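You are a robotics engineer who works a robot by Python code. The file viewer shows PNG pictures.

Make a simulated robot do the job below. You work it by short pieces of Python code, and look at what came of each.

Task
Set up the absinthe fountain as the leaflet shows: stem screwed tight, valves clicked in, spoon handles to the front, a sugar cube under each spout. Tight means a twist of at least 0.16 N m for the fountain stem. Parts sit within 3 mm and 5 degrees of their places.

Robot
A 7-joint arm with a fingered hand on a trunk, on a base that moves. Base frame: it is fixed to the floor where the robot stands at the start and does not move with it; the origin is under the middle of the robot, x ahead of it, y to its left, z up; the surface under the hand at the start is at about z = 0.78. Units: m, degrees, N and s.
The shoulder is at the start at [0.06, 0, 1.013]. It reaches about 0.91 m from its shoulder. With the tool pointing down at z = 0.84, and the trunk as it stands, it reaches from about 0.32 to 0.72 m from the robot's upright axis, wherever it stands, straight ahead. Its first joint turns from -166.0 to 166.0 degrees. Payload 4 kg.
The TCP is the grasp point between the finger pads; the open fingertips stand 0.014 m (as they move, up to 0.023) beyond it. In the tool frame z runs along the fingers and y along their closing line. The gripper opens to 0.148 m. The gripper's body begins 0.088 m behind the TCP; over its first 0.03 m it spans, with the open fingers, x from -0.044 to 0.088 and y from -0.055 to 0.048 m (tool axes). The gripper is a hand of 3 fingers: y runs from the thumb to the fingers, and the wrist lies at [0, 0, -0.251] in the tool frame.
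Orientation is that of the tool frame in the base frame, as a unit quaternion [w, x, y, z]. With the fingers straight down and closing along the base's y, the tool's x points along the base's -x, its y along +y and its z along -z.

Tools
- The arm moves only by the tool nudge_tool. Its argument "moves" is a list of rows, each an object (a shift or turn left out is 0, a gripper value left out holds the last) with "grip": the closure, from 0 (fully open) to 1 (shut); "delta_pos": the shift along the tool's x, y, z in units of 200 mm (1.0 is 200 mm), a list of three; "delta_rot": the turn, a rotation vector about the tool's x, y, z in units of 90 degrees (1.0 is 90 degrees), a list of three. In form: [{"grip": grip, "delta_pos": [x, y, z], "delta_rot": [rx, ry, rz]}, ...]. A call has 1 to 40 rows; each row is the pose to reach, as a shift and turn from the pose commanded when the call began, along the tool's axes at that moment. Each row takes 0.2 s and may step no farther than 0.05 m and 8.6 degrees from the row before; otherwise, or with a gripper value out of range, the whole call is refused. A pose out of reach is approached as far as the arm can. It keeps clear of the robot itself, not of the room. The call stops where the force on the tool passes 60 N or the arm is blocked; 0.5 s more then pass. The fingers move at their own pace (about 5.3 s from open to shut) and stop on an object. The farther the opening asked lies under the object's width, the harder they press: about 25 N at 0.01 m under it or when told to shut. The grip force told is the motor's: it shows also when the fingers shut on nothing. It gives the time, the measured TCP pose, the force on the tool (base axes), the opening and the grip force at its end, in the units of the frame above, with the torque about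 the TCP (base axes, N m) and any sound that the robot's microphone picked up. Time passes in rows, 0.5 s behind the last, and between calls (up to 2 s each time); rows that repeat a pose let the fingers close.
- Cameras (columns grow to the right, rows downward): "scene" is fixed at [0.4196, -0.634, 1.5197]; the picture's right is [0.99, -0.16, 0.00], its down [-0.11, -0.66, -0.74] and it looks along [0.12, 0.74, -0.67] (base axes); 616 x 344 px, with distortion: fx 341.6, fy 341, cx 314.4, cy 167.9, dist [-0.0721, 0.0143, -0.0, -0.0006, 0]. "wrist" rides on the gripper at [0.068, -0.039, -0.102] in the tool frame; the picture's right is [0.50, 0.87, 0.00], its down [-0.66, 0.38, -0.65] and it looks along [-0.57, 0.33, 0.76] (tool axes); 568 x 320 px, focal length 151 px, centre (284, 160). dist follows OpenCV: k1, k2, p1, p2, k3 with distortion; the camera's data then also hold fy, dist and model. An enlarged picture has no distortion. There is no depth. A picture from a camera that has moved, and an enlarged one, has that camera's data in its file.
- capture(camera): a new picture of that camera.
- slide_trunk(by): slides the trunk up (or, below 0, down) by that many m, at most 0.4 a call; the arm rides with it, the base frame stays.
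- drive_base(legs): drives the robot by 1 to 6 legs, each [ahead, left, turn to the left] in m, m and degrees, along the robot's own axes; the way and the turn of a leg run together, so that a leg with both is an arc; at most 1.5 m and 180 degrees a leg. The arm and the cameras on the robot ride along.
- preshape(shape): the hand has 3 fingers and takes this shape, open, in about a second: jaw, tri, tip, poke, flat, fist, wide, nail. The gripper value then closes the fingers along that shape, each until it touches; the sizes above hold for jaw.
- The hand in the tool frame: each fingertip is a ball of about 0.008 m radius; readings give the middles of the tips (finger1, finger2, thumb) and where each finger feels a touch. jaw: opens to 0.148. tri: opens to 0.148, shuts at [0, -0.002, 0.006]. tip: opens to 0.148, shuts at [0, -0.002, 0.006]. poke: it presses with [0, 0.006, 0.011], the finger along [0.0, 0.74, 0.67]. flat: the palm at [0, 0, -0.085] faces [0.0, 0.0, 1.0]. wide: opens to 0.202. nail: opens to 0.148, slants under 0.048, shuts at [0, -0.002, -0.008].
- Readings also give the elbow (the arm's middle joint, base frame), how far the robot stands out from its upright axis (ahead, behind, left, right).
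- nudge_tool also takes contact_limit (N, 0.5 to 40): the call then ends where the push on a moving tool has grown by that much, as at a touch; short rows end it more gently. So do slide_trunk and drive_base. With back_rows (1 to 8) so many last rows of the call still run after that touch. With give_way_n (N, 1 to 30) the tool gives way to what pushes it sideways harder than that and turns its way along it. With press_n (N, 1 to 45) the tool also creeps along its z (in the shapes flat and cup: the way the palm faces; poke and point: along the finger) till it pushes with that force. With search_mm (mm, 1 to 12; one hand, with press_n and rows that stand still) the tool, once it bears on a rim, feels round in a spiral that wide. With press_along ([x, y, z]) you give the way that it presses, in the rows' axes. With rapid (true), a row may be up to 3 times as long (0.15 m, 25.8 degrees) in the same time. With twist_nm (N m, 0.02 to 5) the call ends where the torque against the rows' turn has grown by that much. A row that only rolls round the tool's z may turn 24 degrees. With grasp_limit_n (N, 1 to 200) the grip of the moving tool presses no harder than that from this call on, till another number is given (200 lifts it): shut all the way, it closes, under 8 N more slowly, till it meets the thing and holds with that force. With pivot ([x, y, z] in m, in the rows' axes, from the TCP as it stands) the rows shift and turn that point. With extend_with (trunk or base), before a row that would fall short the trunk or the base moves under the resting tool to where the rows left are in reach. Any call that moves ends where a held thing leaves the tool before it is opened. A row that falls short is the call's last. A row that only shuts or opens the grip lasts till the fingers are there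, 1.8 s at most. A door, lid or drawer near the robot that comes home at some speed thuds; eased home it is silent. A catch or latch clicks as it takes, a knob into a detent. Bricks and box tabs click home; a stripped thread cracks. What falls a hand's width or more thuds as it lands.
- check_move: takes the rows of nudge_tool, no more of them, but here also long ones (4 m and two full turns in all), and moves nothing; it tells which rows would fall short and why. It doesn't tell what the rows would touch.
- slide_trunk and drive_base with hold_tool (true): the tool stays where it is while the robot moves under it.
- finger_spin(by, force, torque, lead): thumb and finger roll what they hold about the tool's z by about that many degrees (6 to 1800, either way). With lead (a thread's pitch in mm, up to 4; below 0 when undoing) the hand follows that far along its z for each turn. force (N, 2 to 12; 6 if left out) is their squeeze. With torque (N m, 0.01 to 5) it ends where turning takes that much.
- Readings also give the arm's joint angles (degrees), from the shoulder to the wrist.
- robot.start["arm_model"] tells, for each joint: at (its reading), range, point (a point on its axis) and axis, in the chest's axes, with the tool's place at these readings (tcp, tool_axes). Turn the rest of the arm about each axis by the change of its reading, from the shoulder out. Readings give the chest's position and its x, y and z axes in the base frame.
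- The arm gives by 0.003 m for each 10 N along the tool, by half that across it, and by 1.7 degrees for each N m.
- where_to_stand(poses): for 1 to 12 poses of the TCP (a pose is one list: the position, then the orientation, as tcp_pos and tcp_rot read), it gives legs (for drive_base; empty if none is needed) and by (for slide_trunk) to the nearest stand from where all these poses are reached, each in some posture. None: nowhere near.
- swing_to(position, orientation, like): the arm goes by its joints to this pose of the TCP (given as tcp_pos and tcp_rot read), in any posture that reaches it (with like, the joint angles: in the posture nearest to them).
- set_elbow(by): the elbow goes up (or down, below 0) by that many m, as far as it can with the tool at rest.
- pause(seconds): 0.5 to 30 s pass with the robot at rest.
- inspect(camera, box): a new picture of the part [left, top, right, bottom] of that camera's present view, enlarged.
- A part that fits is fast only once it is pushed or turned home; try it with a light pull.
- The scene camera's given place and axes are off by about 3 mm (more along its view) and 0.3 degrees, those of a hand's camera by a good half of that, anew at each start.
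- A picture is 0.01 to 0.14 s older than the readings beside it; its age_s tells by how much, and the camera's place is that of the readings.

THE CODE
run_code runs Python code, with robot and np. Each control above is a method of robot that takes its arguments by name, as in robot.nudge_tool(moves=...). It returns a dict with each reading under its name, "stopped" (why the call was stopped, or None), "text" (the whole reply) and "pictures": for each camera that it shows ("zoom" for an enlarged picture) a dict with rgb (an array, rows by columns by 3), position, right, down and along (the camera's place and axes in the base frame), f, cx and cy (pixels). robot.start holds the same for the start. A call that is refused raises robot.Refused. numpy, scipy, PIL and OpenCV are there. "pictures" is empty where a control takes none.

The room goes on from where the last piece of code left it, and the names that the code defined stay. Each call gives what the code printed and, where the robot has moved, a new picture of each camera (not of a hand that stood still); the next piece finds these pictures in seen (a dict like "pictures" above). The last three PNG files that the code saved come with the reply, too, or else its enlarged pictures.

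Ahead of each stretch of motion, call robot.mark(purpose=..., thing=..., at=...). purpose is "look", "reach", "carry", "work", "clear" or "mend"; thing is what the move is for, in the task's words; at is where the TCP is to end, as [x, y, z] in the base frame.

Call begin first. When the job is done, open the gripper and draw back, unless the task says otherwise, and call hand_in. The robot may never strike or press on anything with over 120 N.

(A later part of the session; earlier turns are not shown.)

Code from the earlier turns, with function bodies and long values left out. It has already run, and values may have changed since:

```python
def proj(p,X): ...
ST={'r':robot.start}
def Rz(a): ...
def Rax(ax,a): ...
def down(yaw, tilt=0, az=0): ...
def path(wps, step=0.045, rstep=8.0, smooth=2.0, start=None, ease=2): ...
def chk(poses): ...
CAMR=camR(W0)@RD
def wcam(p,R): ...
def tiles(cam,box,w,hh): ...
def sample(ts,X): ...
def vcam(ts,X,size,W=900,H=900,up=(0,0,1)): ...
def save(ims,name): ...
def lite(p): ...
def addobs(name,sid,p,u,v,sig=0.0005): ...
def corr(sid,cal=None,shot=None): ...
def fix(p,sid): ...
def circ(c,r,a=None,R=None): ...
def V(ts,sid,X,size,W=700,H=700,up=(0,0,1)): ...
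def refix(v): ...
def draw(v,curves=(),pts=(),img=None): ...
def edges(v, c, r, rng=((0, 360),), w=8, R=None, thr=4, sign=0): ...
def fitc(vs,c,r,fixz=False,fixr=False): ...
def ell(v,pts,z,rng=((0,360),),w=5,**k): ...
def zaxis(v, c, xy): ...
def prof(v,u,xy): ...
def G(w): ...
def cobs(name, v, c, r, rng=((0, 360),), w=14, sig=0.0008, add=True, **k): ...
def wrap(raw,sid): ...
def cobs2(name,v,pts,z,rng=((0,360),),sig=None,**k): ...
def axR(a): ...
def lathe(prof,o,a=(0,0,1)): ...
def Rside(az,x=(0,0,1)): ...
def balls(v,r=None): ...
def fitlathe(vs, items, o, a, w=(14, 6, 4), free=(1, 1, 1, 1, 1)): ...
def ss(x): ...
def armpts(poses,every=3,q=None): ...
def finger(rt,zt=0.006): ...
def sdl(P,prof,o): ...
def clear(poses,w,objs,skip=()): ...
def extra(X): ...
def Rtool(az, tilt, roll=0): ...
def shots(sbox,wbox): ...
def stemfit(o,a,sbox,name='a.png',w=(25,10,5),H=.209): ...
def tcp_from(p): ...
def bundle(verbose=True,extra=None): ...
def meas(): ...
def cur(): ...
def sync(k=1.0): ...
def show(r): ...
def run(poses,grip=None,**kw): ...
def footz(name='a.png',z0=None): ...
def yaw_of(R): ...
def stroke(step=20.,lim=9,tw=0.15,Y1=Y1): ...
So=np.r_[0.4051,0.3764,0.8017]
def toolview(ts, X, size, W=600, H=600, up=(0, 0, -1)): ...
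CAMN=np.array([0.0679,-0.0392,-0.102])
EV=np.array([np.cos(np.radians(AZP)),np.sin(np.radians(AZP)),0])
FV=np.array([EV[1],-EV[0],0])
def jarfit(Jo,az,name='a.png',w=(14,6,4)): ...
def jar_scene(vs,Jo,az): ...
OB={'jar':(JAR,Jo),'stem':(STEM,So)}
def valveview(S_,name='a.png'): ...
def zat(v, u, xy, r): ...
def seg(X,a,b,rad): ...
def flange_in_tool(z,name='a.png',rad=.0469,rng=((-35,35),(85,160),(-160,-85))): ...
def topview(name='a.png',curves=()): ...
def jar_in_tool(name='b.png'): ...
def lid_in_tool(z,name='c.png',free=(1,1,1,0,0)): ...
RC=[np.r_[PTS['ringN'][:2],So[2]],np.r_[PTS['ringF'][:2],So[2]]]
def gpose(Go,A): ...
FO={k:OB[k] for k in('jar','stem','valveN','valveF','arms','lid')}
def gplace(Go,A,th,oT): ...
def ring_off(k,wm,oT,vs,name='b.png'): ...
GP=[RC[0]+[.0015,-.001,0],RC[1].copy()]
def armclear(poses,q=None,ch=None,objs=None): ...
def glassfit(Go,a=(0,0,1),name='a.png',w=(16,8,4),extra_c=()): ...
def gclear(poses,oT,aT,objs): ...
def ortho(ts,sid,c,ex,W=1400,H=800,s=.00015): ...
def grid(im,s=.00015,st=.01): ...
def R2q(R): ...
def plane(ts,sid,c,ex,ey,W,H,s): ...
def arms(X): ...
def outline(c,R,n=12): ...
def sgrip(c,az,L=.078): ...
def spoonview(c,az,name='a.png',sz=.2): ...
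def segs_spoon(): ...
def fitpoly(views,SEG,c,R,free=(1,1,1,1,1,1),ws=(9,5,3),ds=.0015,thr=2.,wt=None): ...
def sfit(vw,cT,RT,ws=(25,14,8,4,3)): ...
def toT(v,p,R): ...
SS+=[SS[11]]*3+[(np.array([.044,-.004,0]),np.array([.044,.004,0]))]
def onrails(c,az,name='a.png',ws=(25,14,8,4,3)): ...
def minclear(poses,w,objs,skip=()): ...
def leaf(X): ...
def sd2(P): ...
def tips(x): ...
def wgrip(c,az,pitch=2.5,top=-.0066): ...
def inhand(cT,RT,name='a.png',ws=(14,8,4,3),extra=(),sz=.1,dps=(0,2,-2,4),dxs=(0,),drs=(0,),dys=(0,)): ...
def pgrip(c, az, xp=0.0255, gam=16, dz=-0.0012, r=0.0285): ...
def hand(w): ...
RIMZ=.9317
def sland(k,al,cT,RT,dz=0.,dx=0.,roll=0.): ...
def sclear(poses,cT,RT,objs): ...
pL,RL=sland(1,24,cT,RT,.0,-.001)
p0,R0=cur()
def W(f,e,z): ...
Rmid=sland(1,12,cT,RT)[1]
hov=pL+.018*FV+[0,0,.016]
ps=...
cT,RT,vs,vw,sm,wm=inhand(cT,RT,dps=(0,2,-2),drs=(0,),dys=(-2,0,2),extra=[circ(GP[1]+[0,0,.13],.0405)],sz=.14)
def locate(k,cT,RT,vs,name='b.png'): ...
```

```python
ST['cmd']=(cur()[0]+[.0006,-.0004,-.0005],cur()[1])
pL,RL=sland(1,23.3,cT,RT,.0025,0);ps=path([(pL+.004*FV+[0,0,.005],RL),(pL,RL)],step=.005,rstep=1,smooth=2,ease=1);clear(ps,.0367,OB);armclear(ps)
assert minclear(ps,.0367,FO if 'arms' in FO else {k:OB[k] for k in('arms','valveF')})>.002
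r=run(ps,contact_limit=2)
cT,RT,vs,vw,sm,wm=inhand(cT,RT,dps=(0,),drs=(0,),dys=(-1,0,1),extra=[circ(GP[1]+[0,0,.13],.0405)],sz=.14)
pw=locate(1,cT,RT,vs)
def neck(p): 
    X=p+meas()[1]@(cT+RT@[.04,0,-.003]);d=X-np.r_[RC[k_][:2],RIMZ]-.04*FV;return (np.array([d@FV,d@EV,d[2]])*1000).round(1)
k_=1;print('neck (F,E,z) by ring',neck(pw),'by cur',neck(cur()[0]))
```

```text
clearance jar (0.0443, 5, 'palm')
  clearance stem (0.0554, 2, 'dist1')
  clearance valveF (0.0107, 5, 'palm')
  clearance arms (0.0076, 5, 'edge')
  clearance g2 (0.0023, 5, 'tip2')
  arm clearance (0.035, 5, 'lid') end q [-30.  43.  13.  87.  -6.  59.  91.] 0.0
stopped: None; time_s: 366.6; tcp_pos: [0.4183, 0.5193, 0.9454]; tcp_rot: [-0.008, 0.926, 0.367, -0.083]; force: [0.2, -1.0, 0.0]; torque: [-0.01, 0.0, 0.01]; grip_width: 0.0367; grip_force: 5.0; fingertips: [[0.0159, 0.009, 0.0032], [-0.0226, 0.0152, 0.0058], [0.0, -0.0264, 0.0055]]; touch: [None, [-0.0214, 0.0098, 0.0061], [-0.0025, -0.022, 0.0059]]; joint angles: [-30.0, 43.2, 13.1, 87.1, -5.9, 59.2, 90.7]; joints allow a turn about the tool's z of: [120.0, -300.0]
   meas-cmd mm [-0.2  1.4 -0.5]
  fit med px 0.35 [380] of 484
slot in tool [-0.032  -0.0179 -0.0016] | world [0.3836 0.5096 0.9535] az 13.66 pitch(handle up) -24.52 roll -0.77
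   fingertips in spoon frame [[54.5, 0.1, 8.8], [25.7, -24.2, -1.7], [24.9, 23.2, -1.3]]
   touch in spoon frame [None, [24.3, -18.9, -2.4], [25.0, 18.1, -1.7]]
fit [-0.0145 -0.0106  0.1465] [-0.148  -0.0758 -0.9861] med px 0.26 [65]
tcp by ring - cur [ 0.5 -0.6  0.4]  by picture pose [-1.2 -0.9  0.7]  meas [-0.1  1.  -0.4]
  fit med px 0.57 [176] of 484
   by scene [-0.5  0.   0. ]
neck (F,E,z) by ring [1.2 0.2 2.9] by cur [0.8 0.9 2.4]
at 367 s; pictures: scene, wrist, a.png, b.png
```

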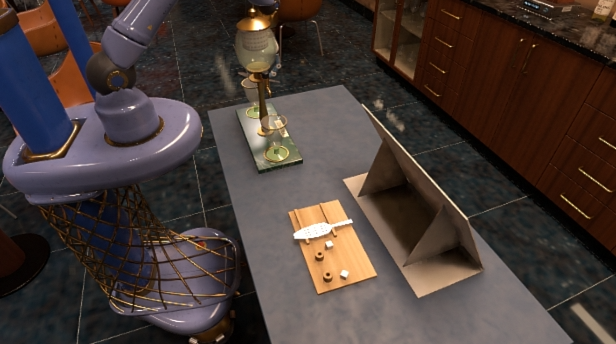

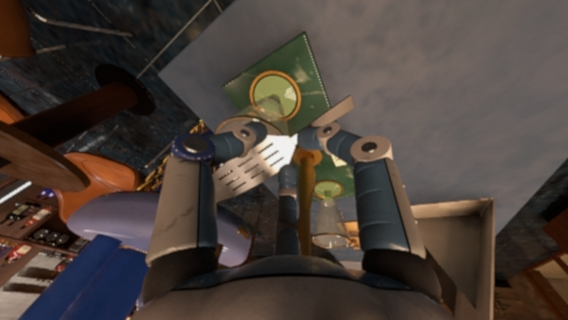

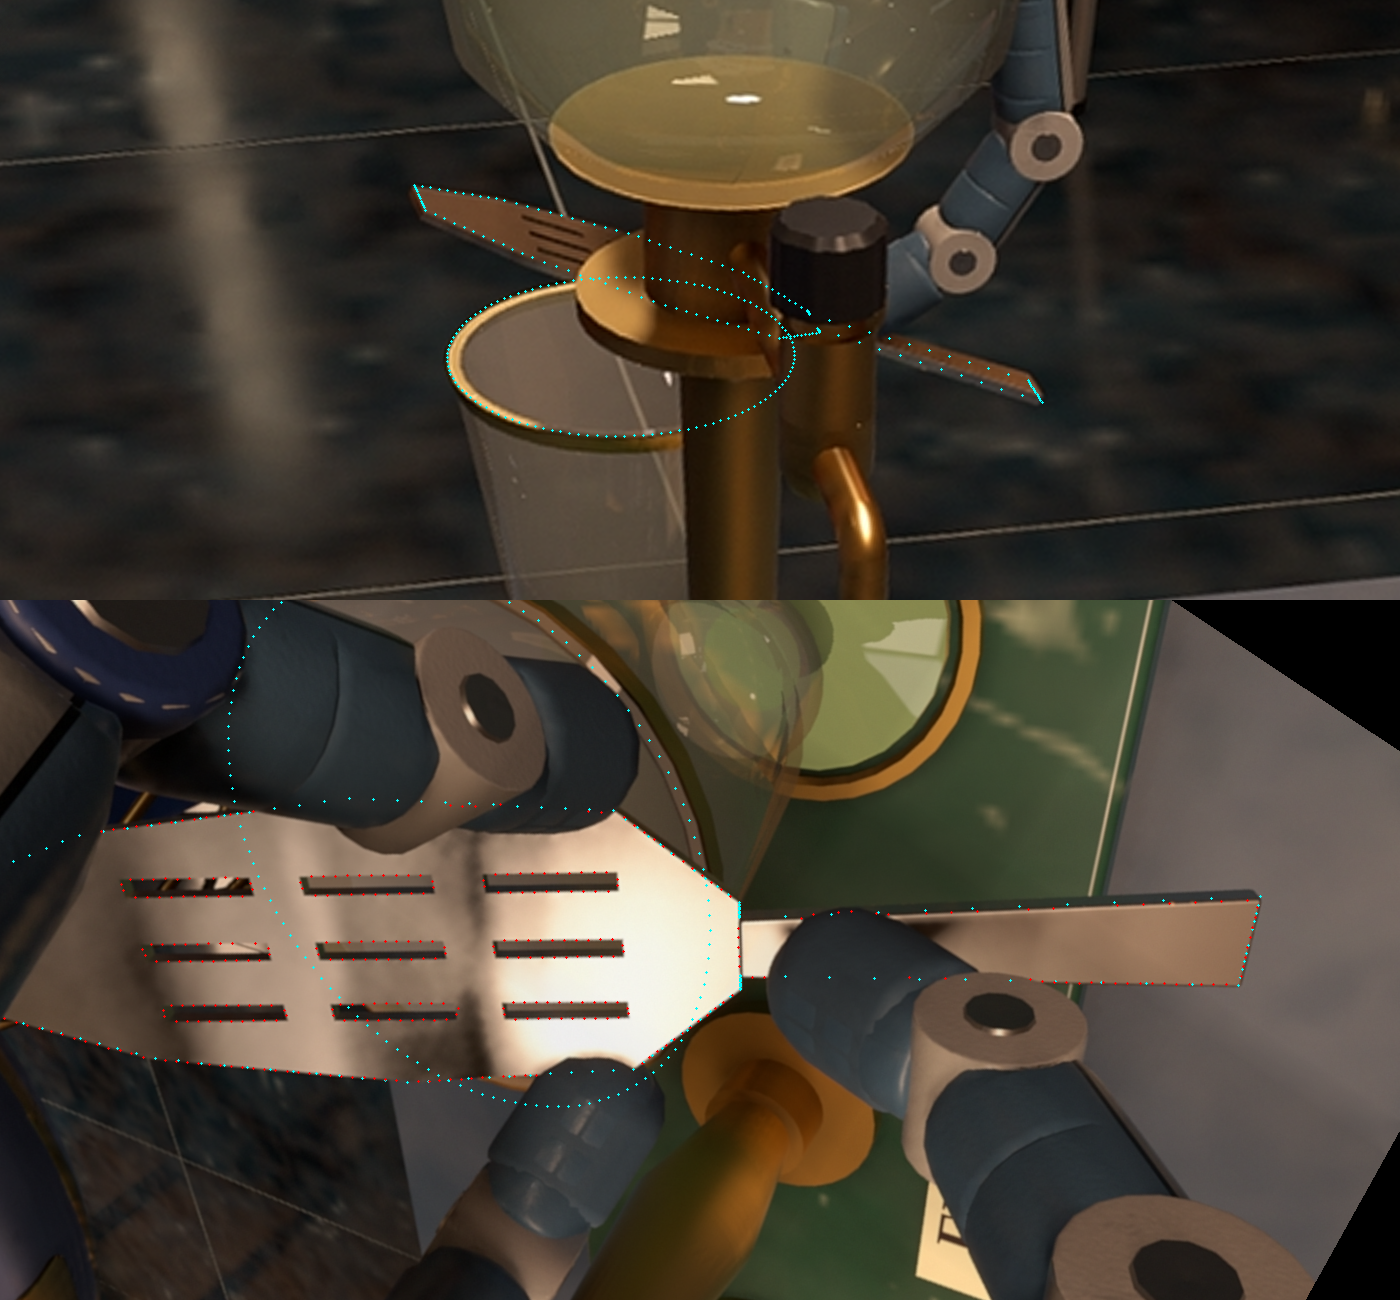

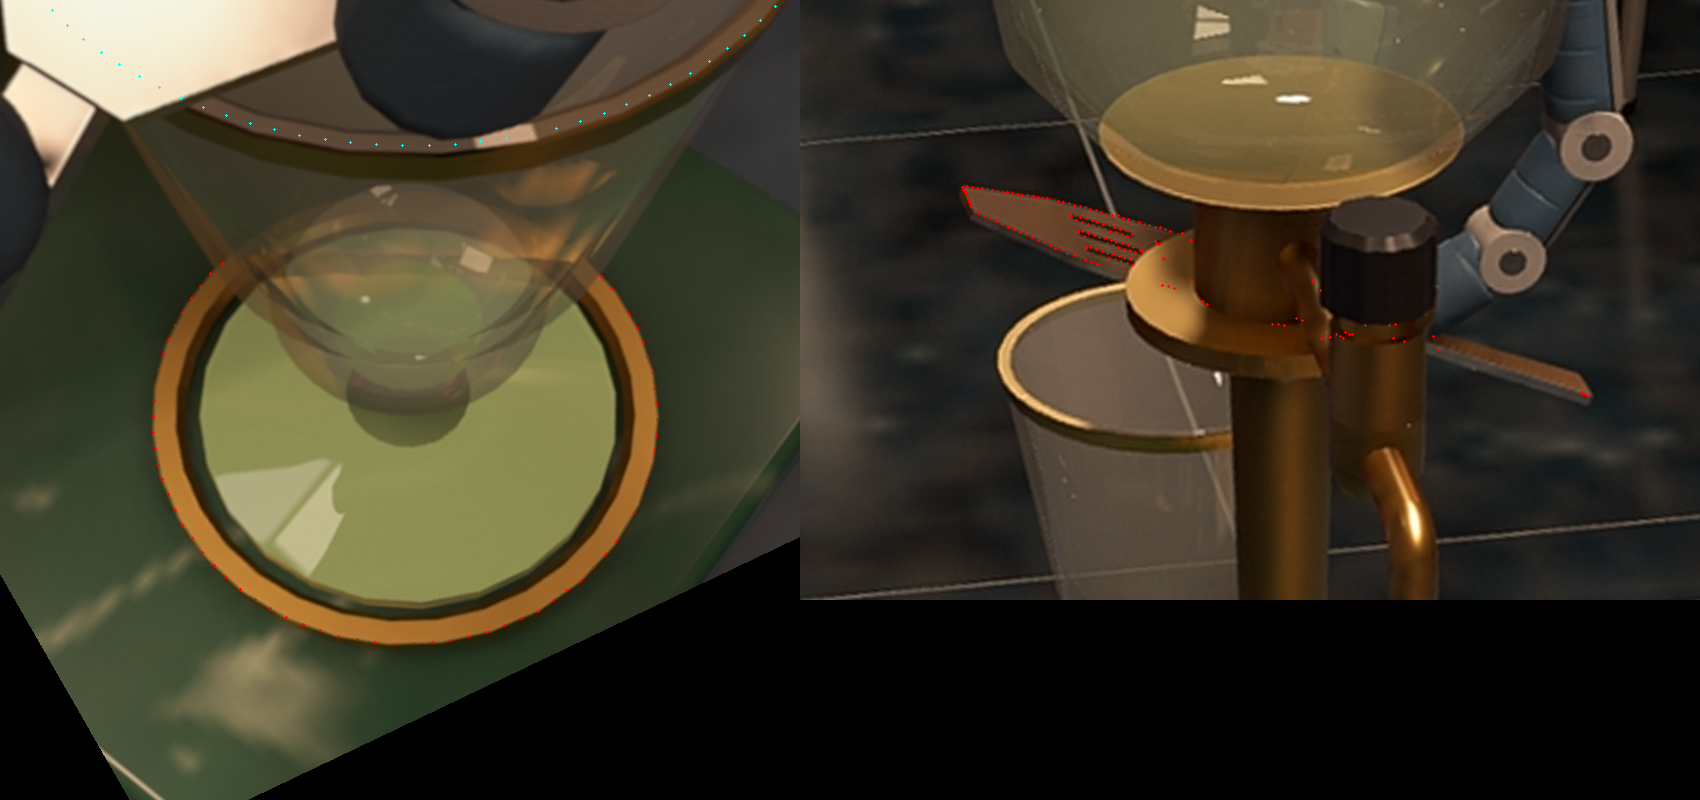

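```python
p0,R0=cur();R1=Rz(-1)@R0;c=-.0007*FV-.0005*EV
ps=[[p0+c+[0,0,-.0006],R1]]+[[p0+c+[0,0,-.0006*k],R1] for k in range(2,7)]
r=run(ps,contact_limit=1.2)
cT,RT,vs,vw,sm,wm=inhand(cT,RT,dps=(0,),drs=(0,),dys=(-1,0,1),extra=[circ(GP[1]+[0,0,.13],.0405)],sz=.14)
pw=locate(1,cT,RT,vs);print('neck (F,E,z) by ring',neck(pw),'by cur',neck(cur()[0]))
```

```text
stopped: stopped in row 6: the force on the tool changed by as much as was asked; the commanded pose now lies on the row's line, as far along as the tool got; time_s: 368.6; tcp_pos: [0.418, 0.5176, 0.9434]; tcp_rot: [-0.009, 0.93, 0.359, -0.081]; force: [0.2, 0.5, 0.4]; torque: [0.02, 0.0, -0.02]; grip_width: 0.0368; grip_force: 4.5; fingertips: [[0.0159, 0.009, 0.0032], [-0.024, 0.0147, 0.0054], [0.0, -0.0264, 0.0055]]; touch: [None, [-0.0218, 0.0102, 0.0056], [-0.0024, -0.0235, 0.0069]]; joint angles: [-30.0, 43.4, 12.9, 87.3, -5.6, 58.6, 91.3]; joints allow a turn about the tool's z of: [120.0, -300.0]
   meas-cmd mm [ 0.2 -0.1  1.2]
  fit med px 0.35 [371] of 484
slot in tool [-0.0322 -0.0184 -0.0015] | world [0.3825 0.5098 0.9509] az 11.81 pitch(handle up) -24.08 roll -0.75
   fingertips in spoon frame [[54.9, 0.5, 8.8], [24.9, -24.5, -1.5], [24.9, 23.1, -1.3]]
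   touch in spoon frame [None, [24.6, -19.5, -1.8], [24.7, 19.4, -2.8]]
fit [-0.0146 -0.0104  0.143 ] [-0.1441 -0.0749 -0.9867] med px 0.26 [65]
tcp by ring - cur [-0.  -0.8 -0.5]  by picture pose [-0.6  1.3  0.4]  meas [0. 0. 0.]
  fit med px 0.55 [187] of 484
   by scene [ 1.  -0.4 -0.7]
neck (F,E,z) by ring [-0.2 -0.6 -0.3] by cur [-0.   0.2  0.2]
at 369 s; pictures: scene, wrist, a.png, b.png
```

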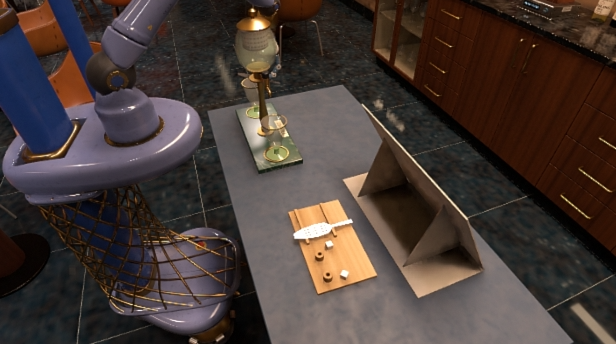

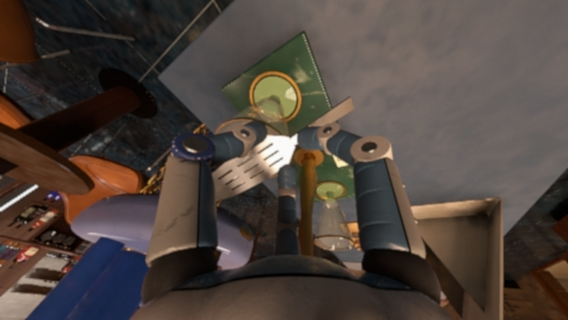

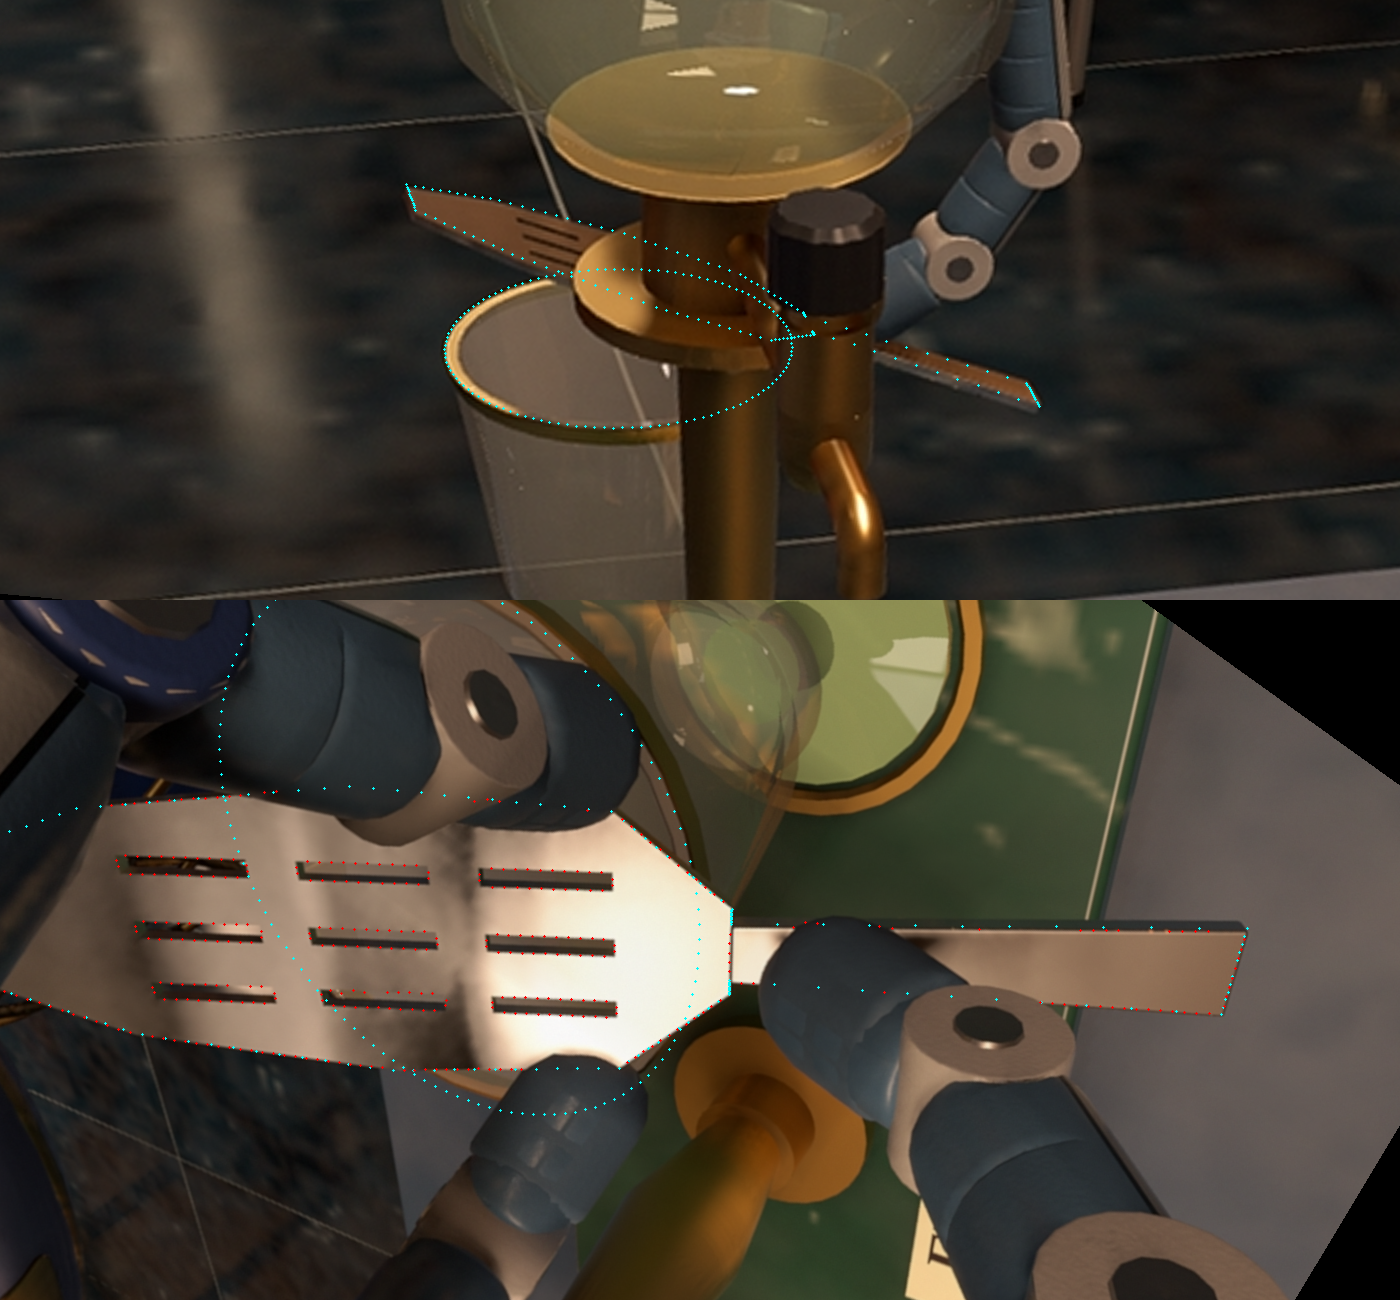

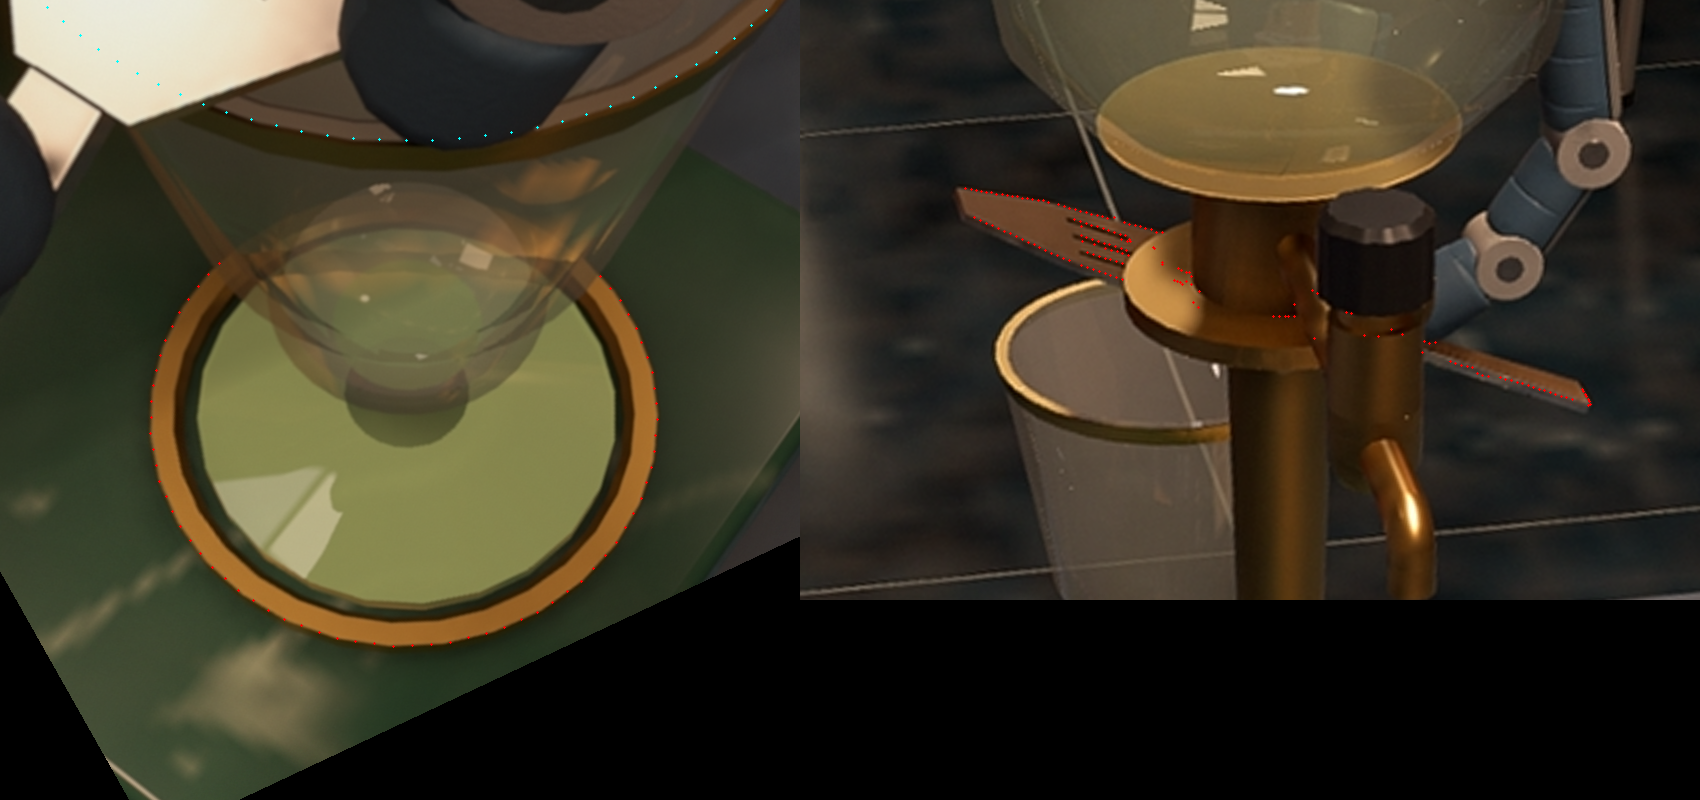

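```python
p0,R0=cur();r=run([[p0,R0],[p0,R0]],grasp_limit_n=1.5)
cT,RT,vs,vw,sm,wm=inhand(cT,RT,dps=(0,3),drs=(0,),dys=(-2,0,2),dxs=(0,-.002),extra=[circ(GP[1]+[0,0,.13],.0405)],sz=.14)
print('neck',neck(pw))
```

```text
stopped: None; time_s: 369.4; tcp_pos: [0.418, 0.5175, 0.9436]; tcp_rot: [-0.008, 0.929, 0.36, -0.082]; force: [0.4, 0.0, 0.9]; mean force: [0.01, 0.2, 1.46]; torque: [-0.02, 0.0, 0.0]; grip_width: 0.0378; grip_force: 1.5; fingertips: [[0.0195, 0.0117, 0.0045], [-0.024, 0.0147, 0.0054], [0.0003, -0.0284, 0.0051]]; touch: [None, [-0.0218, 0.0118, 0.0092], [-0.0029, -0.0225, 0.0064]]; joint angles: [-30.0, 43.5, 12.9, 87.3, -5.6, 58.7, 91.4]; joints allow a turn about the tool's z of: [120.0, -300.0]
   meas-cmd mm [ 0.  -0.1  0.2]
  fit med px 0.37 [375] of 484
slot in tool [-0.0324 -0.0187 -0.0008] | world [0.3821 0.5098 0.9504] az 12.01 pitch(handle up) -23.8 roll -0.58
   fingertips in spoon frame [[59.7, -0.3, 9.1], [25.0, -24.7, -0.7], [24.3, 24.8, -0.6]]
   touch in spoon frame [None, [26.4, -21.1, -4.3], [24.8, 18.1, -1.8]]
neck [-0.6 -0.4 -0.7]
at 369 s; pictures: scene, wrist, a.png
```

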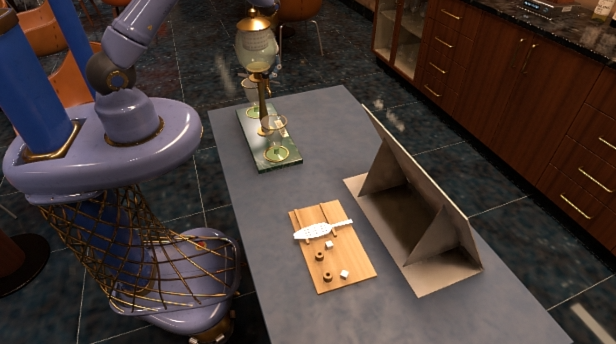

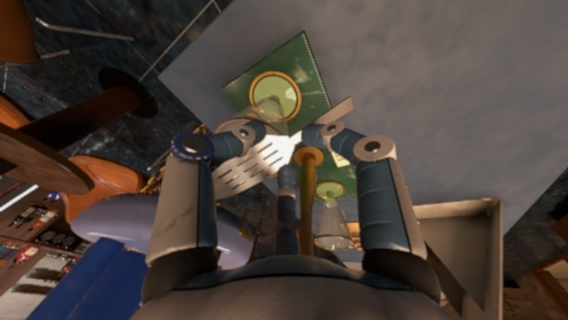

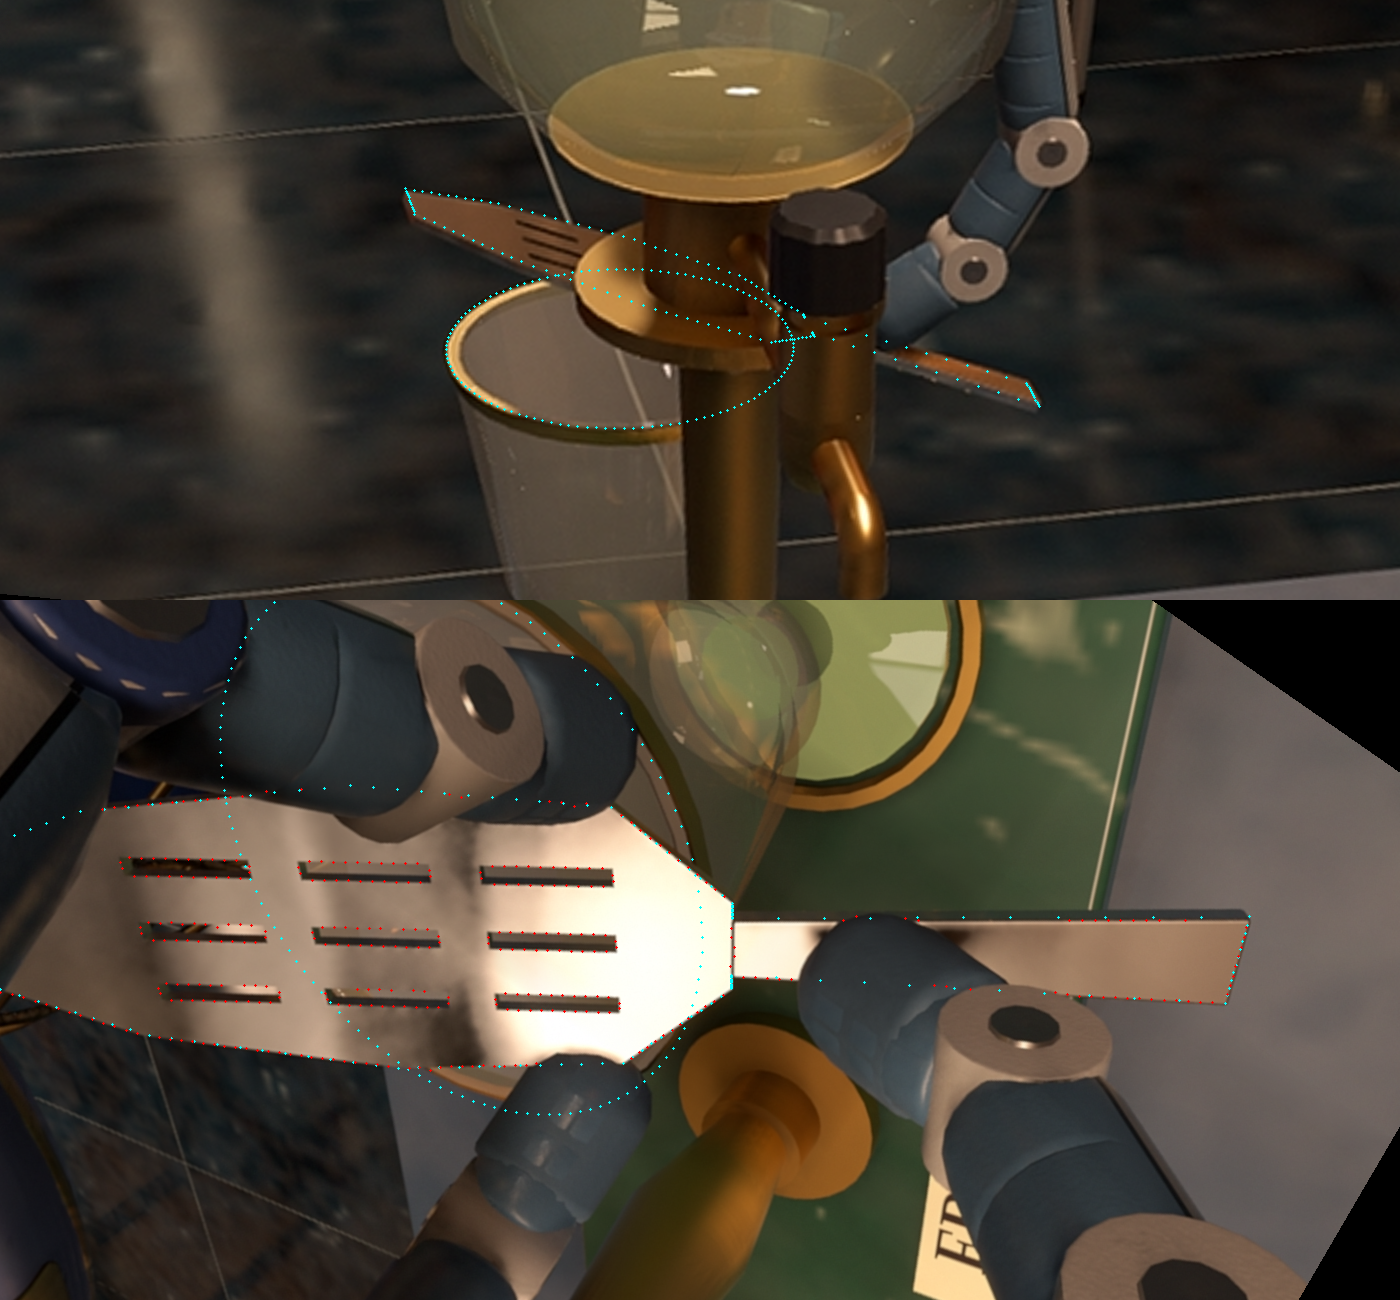

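```python
p0,R0=cur();p1=p0+[0,0,.0007];r=run([[p1,R0],[p1,R0,G(.046)]])
cT,RT,vs,vw,sm,wm=inhand(cT,RT,dps=(0,2,4,7),drs=(0,),dys=(-2,0,2),dxs=(0,.002,.004),extra=[circ(GP[1]+[0,0,.13],.0405)],sz=.14)
pw=locate(1,cT,RT,vs);print('neck',neck(pw))
```

```text
stopped: None; time_s: 370.5; tcp_pos: [0.4177, 0.5188, 0.9435]; tcp_rot: [-0.008, 0.929, 0.36, -0.082]; force: [0.3, -0.4, 0.8]; torque: [0.03, 0.0, 0.04]; grip_width: 0.0446; grip_force: 0.1; fingertips: [[0.0233, 0.014, 0.005], [-0.0282, 0.0158, 0.0063], [-0.0001, -0.0314, 0.0062]]; touch: [[0.025, 0.0102, 0.0144], None, None]; joint angles: [-30.0, 43.4, 12.9, 87.3, -5.6, 58.8, 91.3]; joints allow a turn about the tool's z of: [120.0, -300.0]
   meas-cmd mm [-0.3  1.2 -0.7]
  fit med px 0.62 [262] of 484
slot in tool [-0.0303 -0.0169  0.007 ] | world [0.3836 0.5098 0.9428] az 12.48 pitch(handle up) -16.43 roll -3.65
   fingertips in spoon frame [[61.2, -0.7, 8.8], [17.9, -27.4, 0.6], [18.8, 27.4, 4.0]]
   touch in spoon frame [[61.9, 4.0, -0.4], None, None]
fit [-0.0146 -0.0105  0.1439] [-0.1467 -0.0739 -0.9864] med px 0.25 [65]
tcp by ring - cur [ 0.4 -0.8 -0.3]  by picture pose [ 0.5 -0.9  0.7]  meas [-0.2  0.9 -0.5]
  fit med px 0.88 [187] of 484
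   by scene [ 0.9  0.  -0. ]
neck [ 3.5 -0.6 -3.4]
at 371 s; pictures: scene, wrist, a.png, b.png
```

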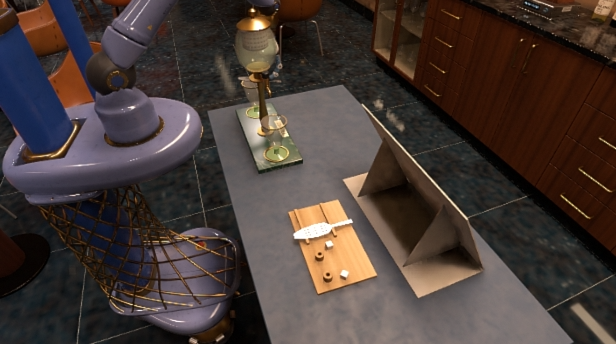

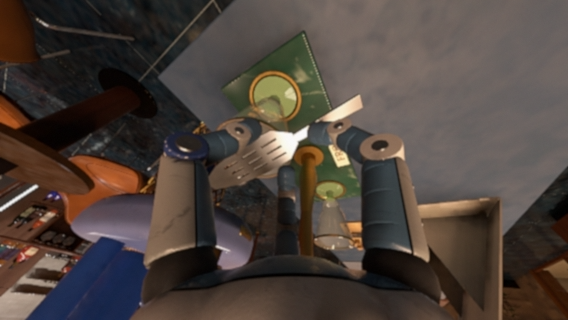

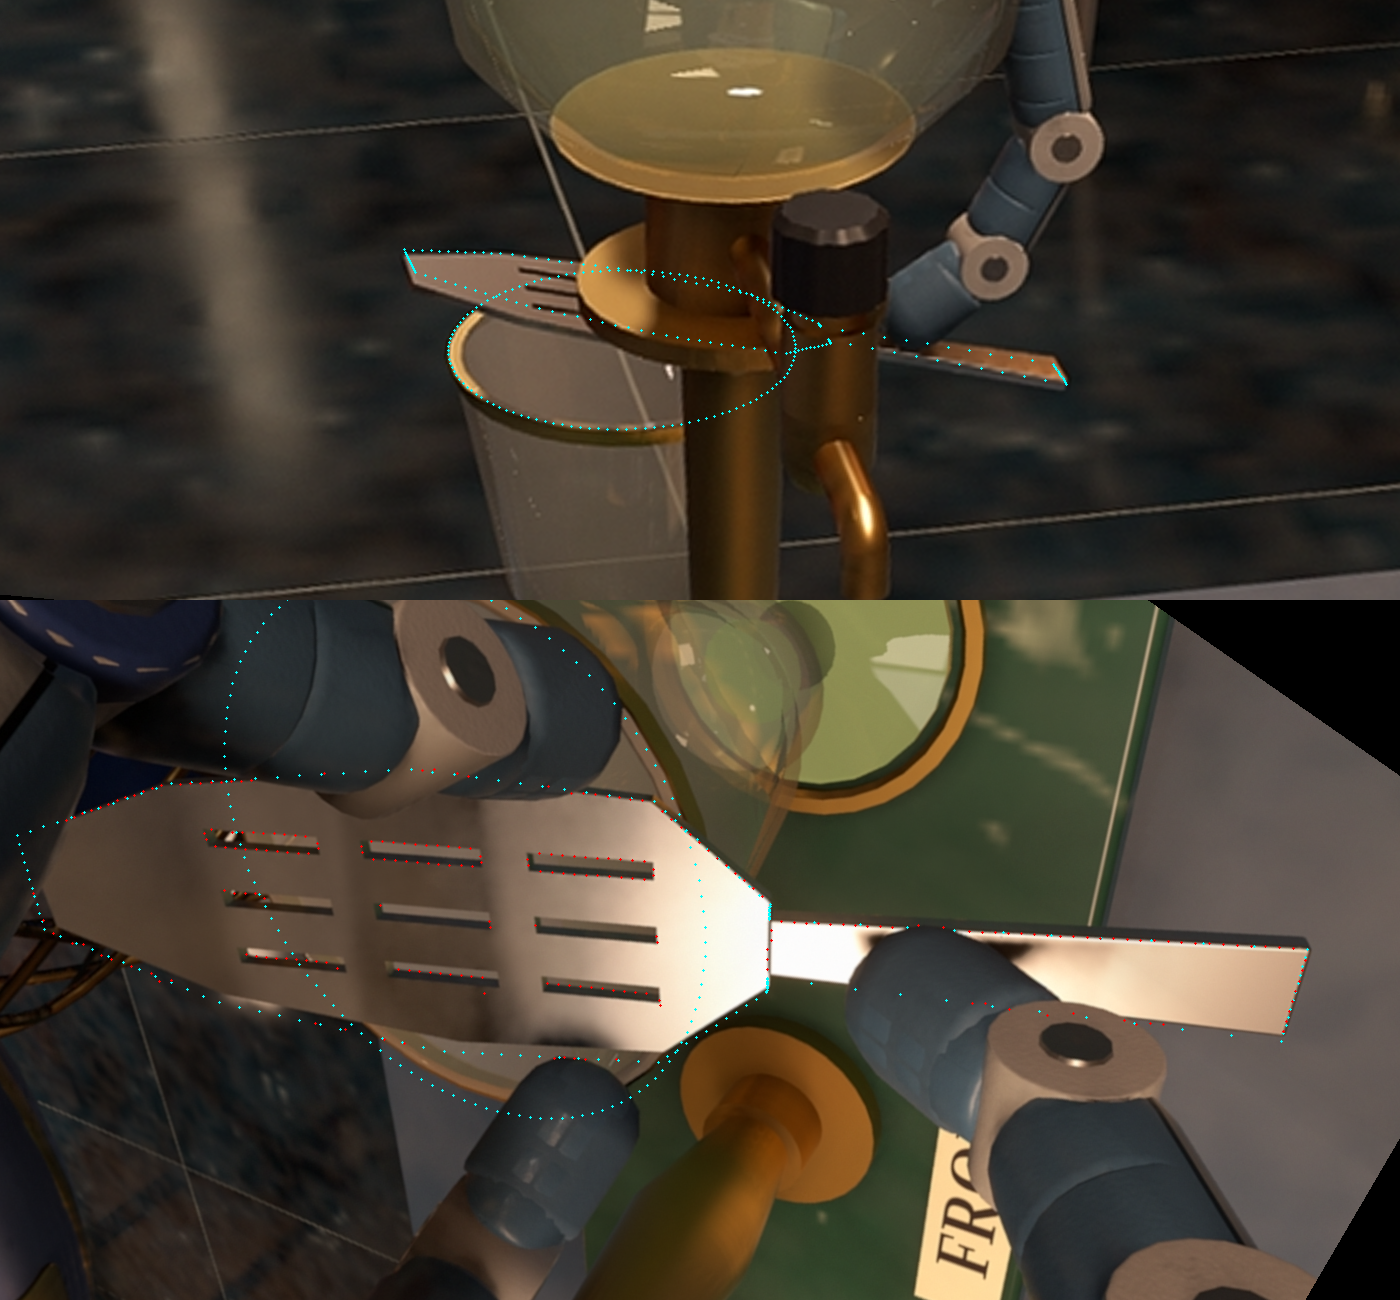

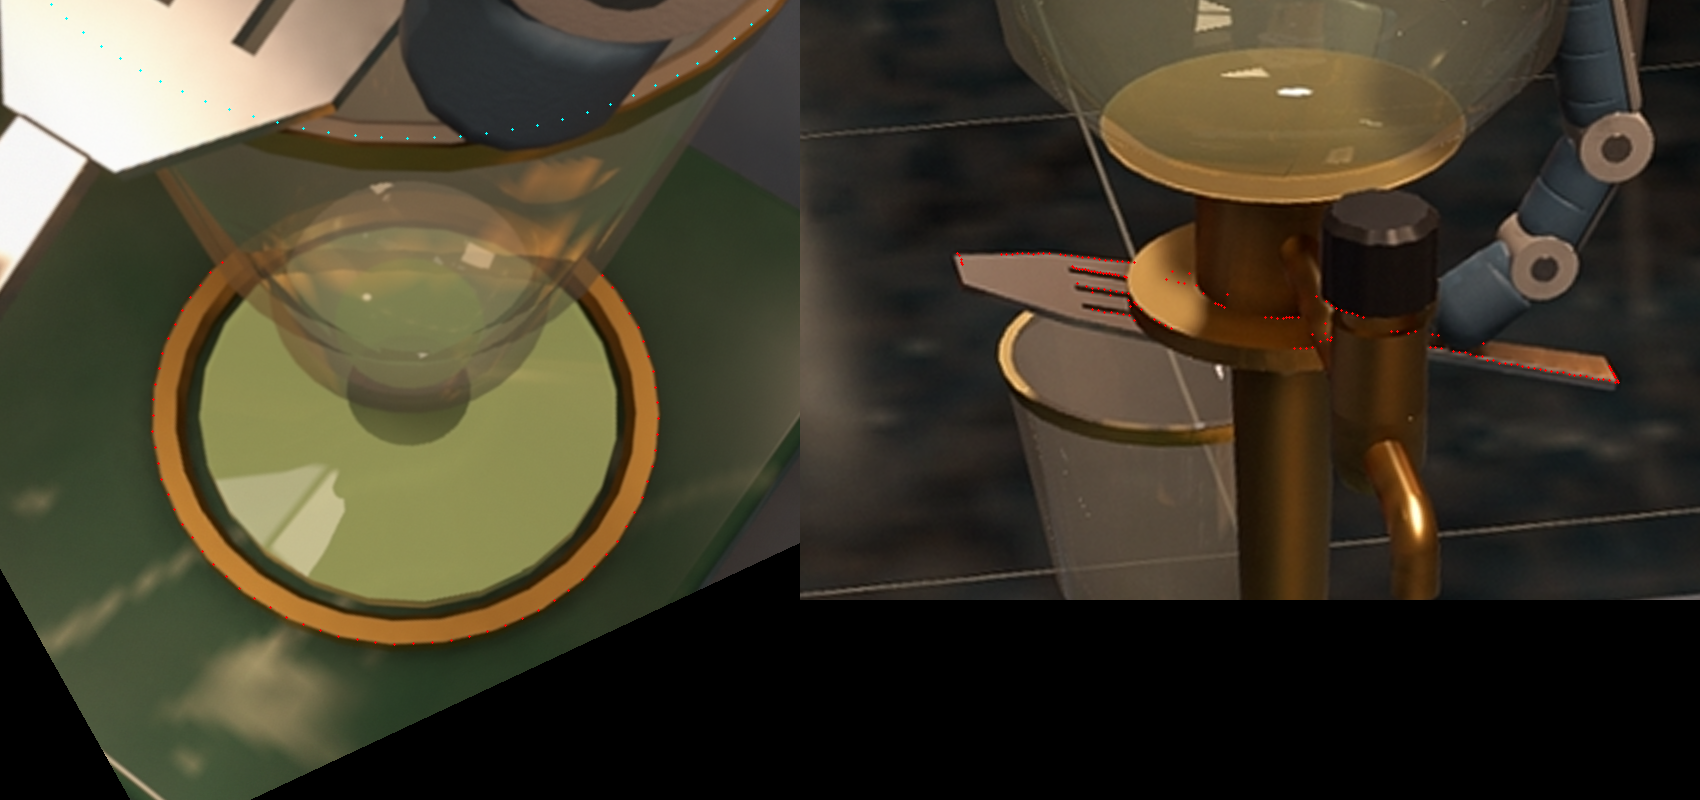

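```python
cT,RT,vs,vw,sm,wm=inhand(cT,RT,dps=(0,2,-2),drs=(0,4,8),dys=(-1,0,1),extra=[circ(GP[1]+[0,0,.13],.0405)],sz=.14);print('neck',neck(pw))
```

```text
fit med px 0.48 [419] of 484
slot in tool [-0.0302 -0.0169  0.0076] | world [0.3834 0.5098 0.9421] az 12.68 pitch(handle up) -16.17 roll 1.25
   fingertips in spoon frame [[61.2, -0.2, 9.2], [17.7, -27.4, 3.6], [18.8, 27.5, 2.1]]
   touch in spoon frame [[61.9, 3.6, -0.3], None, None]
neck [ 3.4 -0.1 -3.9]
at 371 s; pictures: a.png
```

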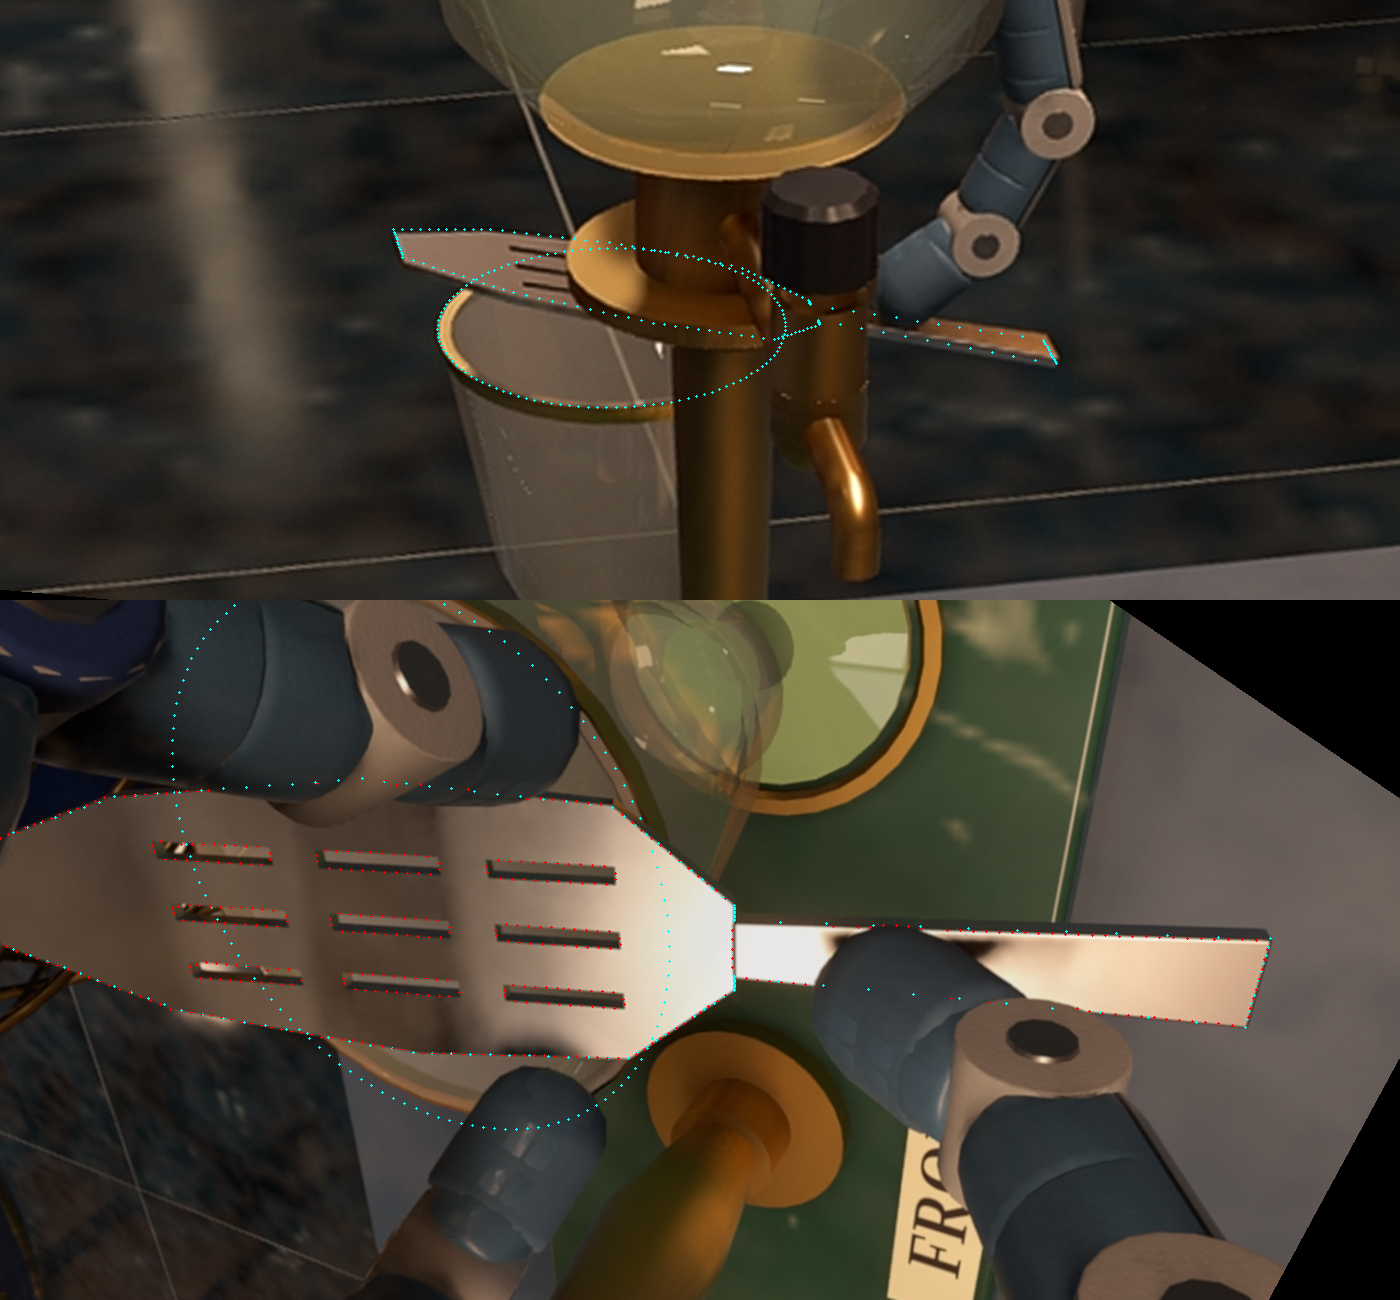

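```python
p0,R0=cur();ps=[[p0+f*.001*FV+[0,0,z*.001],R0] for f,z in((.1,1),(.2,2.6),(0,4.2),(-1,5),(-2.4,5.1),(-3.4,5.2))]
clear(ps,.046,{k:OB[k] for k in('arms','valveF')});assert minclear(ps,.046,{k:OB[k] for k in('arms','valveF')})>.003
robot.mark(purpose='carry',thing='spoon',at=ps[-1][0].tolist())
r=run(ps)
g=cT+RT@[.062,0,0];Q=Rax(RT[:,1],-12);cT,RT=g+Q@(cT-g),Q@RT
cT,RT,vs,vw,sm,wm=inhand(cT,RT,dps=(0,2,-2),drs=(0,),dys=(-1.5,0,1.5),dxs=(0,.002,.004),extra=[circ(GP[1]+[0,0,.13],.0405)],sz=.14)
pw=locate(1,cT,RT,vs);print('neck',neck(pw))
```

```text
clearance arms (0.0062, 5, 'palm')
  clearance valveF (0.0069, 5, 'palm')
stopped: None; time_s: 372.2; tcp_pos: [0.4158, 0.5173, 0.9492]; tcp_rot: [-0.008, 0.93, 0.36, -0.081]; force: [-0.8, 0.0, 1.0]; torque: [0.02, -0.01, -0.03]; grip_width: 0.0445; grip_force: 0.0; fingertips: [[0.0228, 0.0136, 0.0051], [-0.0282, 0.0158, 0.0063], [-0.0001, -0.0314, 0.0062]]; touch: [[0.0241, 0.0084, 0.0145], None, None]; joint angles: [-30.0, 42.3, 13.0, 88.1, -5.4, 59.0, 91.5]; joints allow a turn about the tool's z of: [120.0, -300.0]
   meas-cmd mm [1.2 0.1 0. ]
  fit med px 0.43 [379] of 484
slot in tool [-0.0258 -0.0142  0.0197] | world [0.3836 0.5095 0.9345] az 12.75 pitch(handle up) -4.93 roll 0.04
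   fingertips in spoon frame [[56.9, -0.0, 9.6], [13.7, -27.1, 11.9], [14.8, 27.8, 11.5]]
   touch in spoon frame [[54.8, 5.0, 0.3], None, None]
fit [-0.0109 -0.0084  0.1492] [-0.1447 -0.0731 -0.9868] med px 0.26 [65]
tcp by ring - cur [-0.1 -0.9  0.5]  by picture pose [-0.6 -1.4  1.1]  meas [0.9 0.1 0. ]
  fit med px 0.75 [268] of 484
   by scene [-0.2 -0.  -0. ]
neck [ 4.9 -0.5 -3.1]
at 372 s; pictures: scene, wrist, a.png, b.png
```

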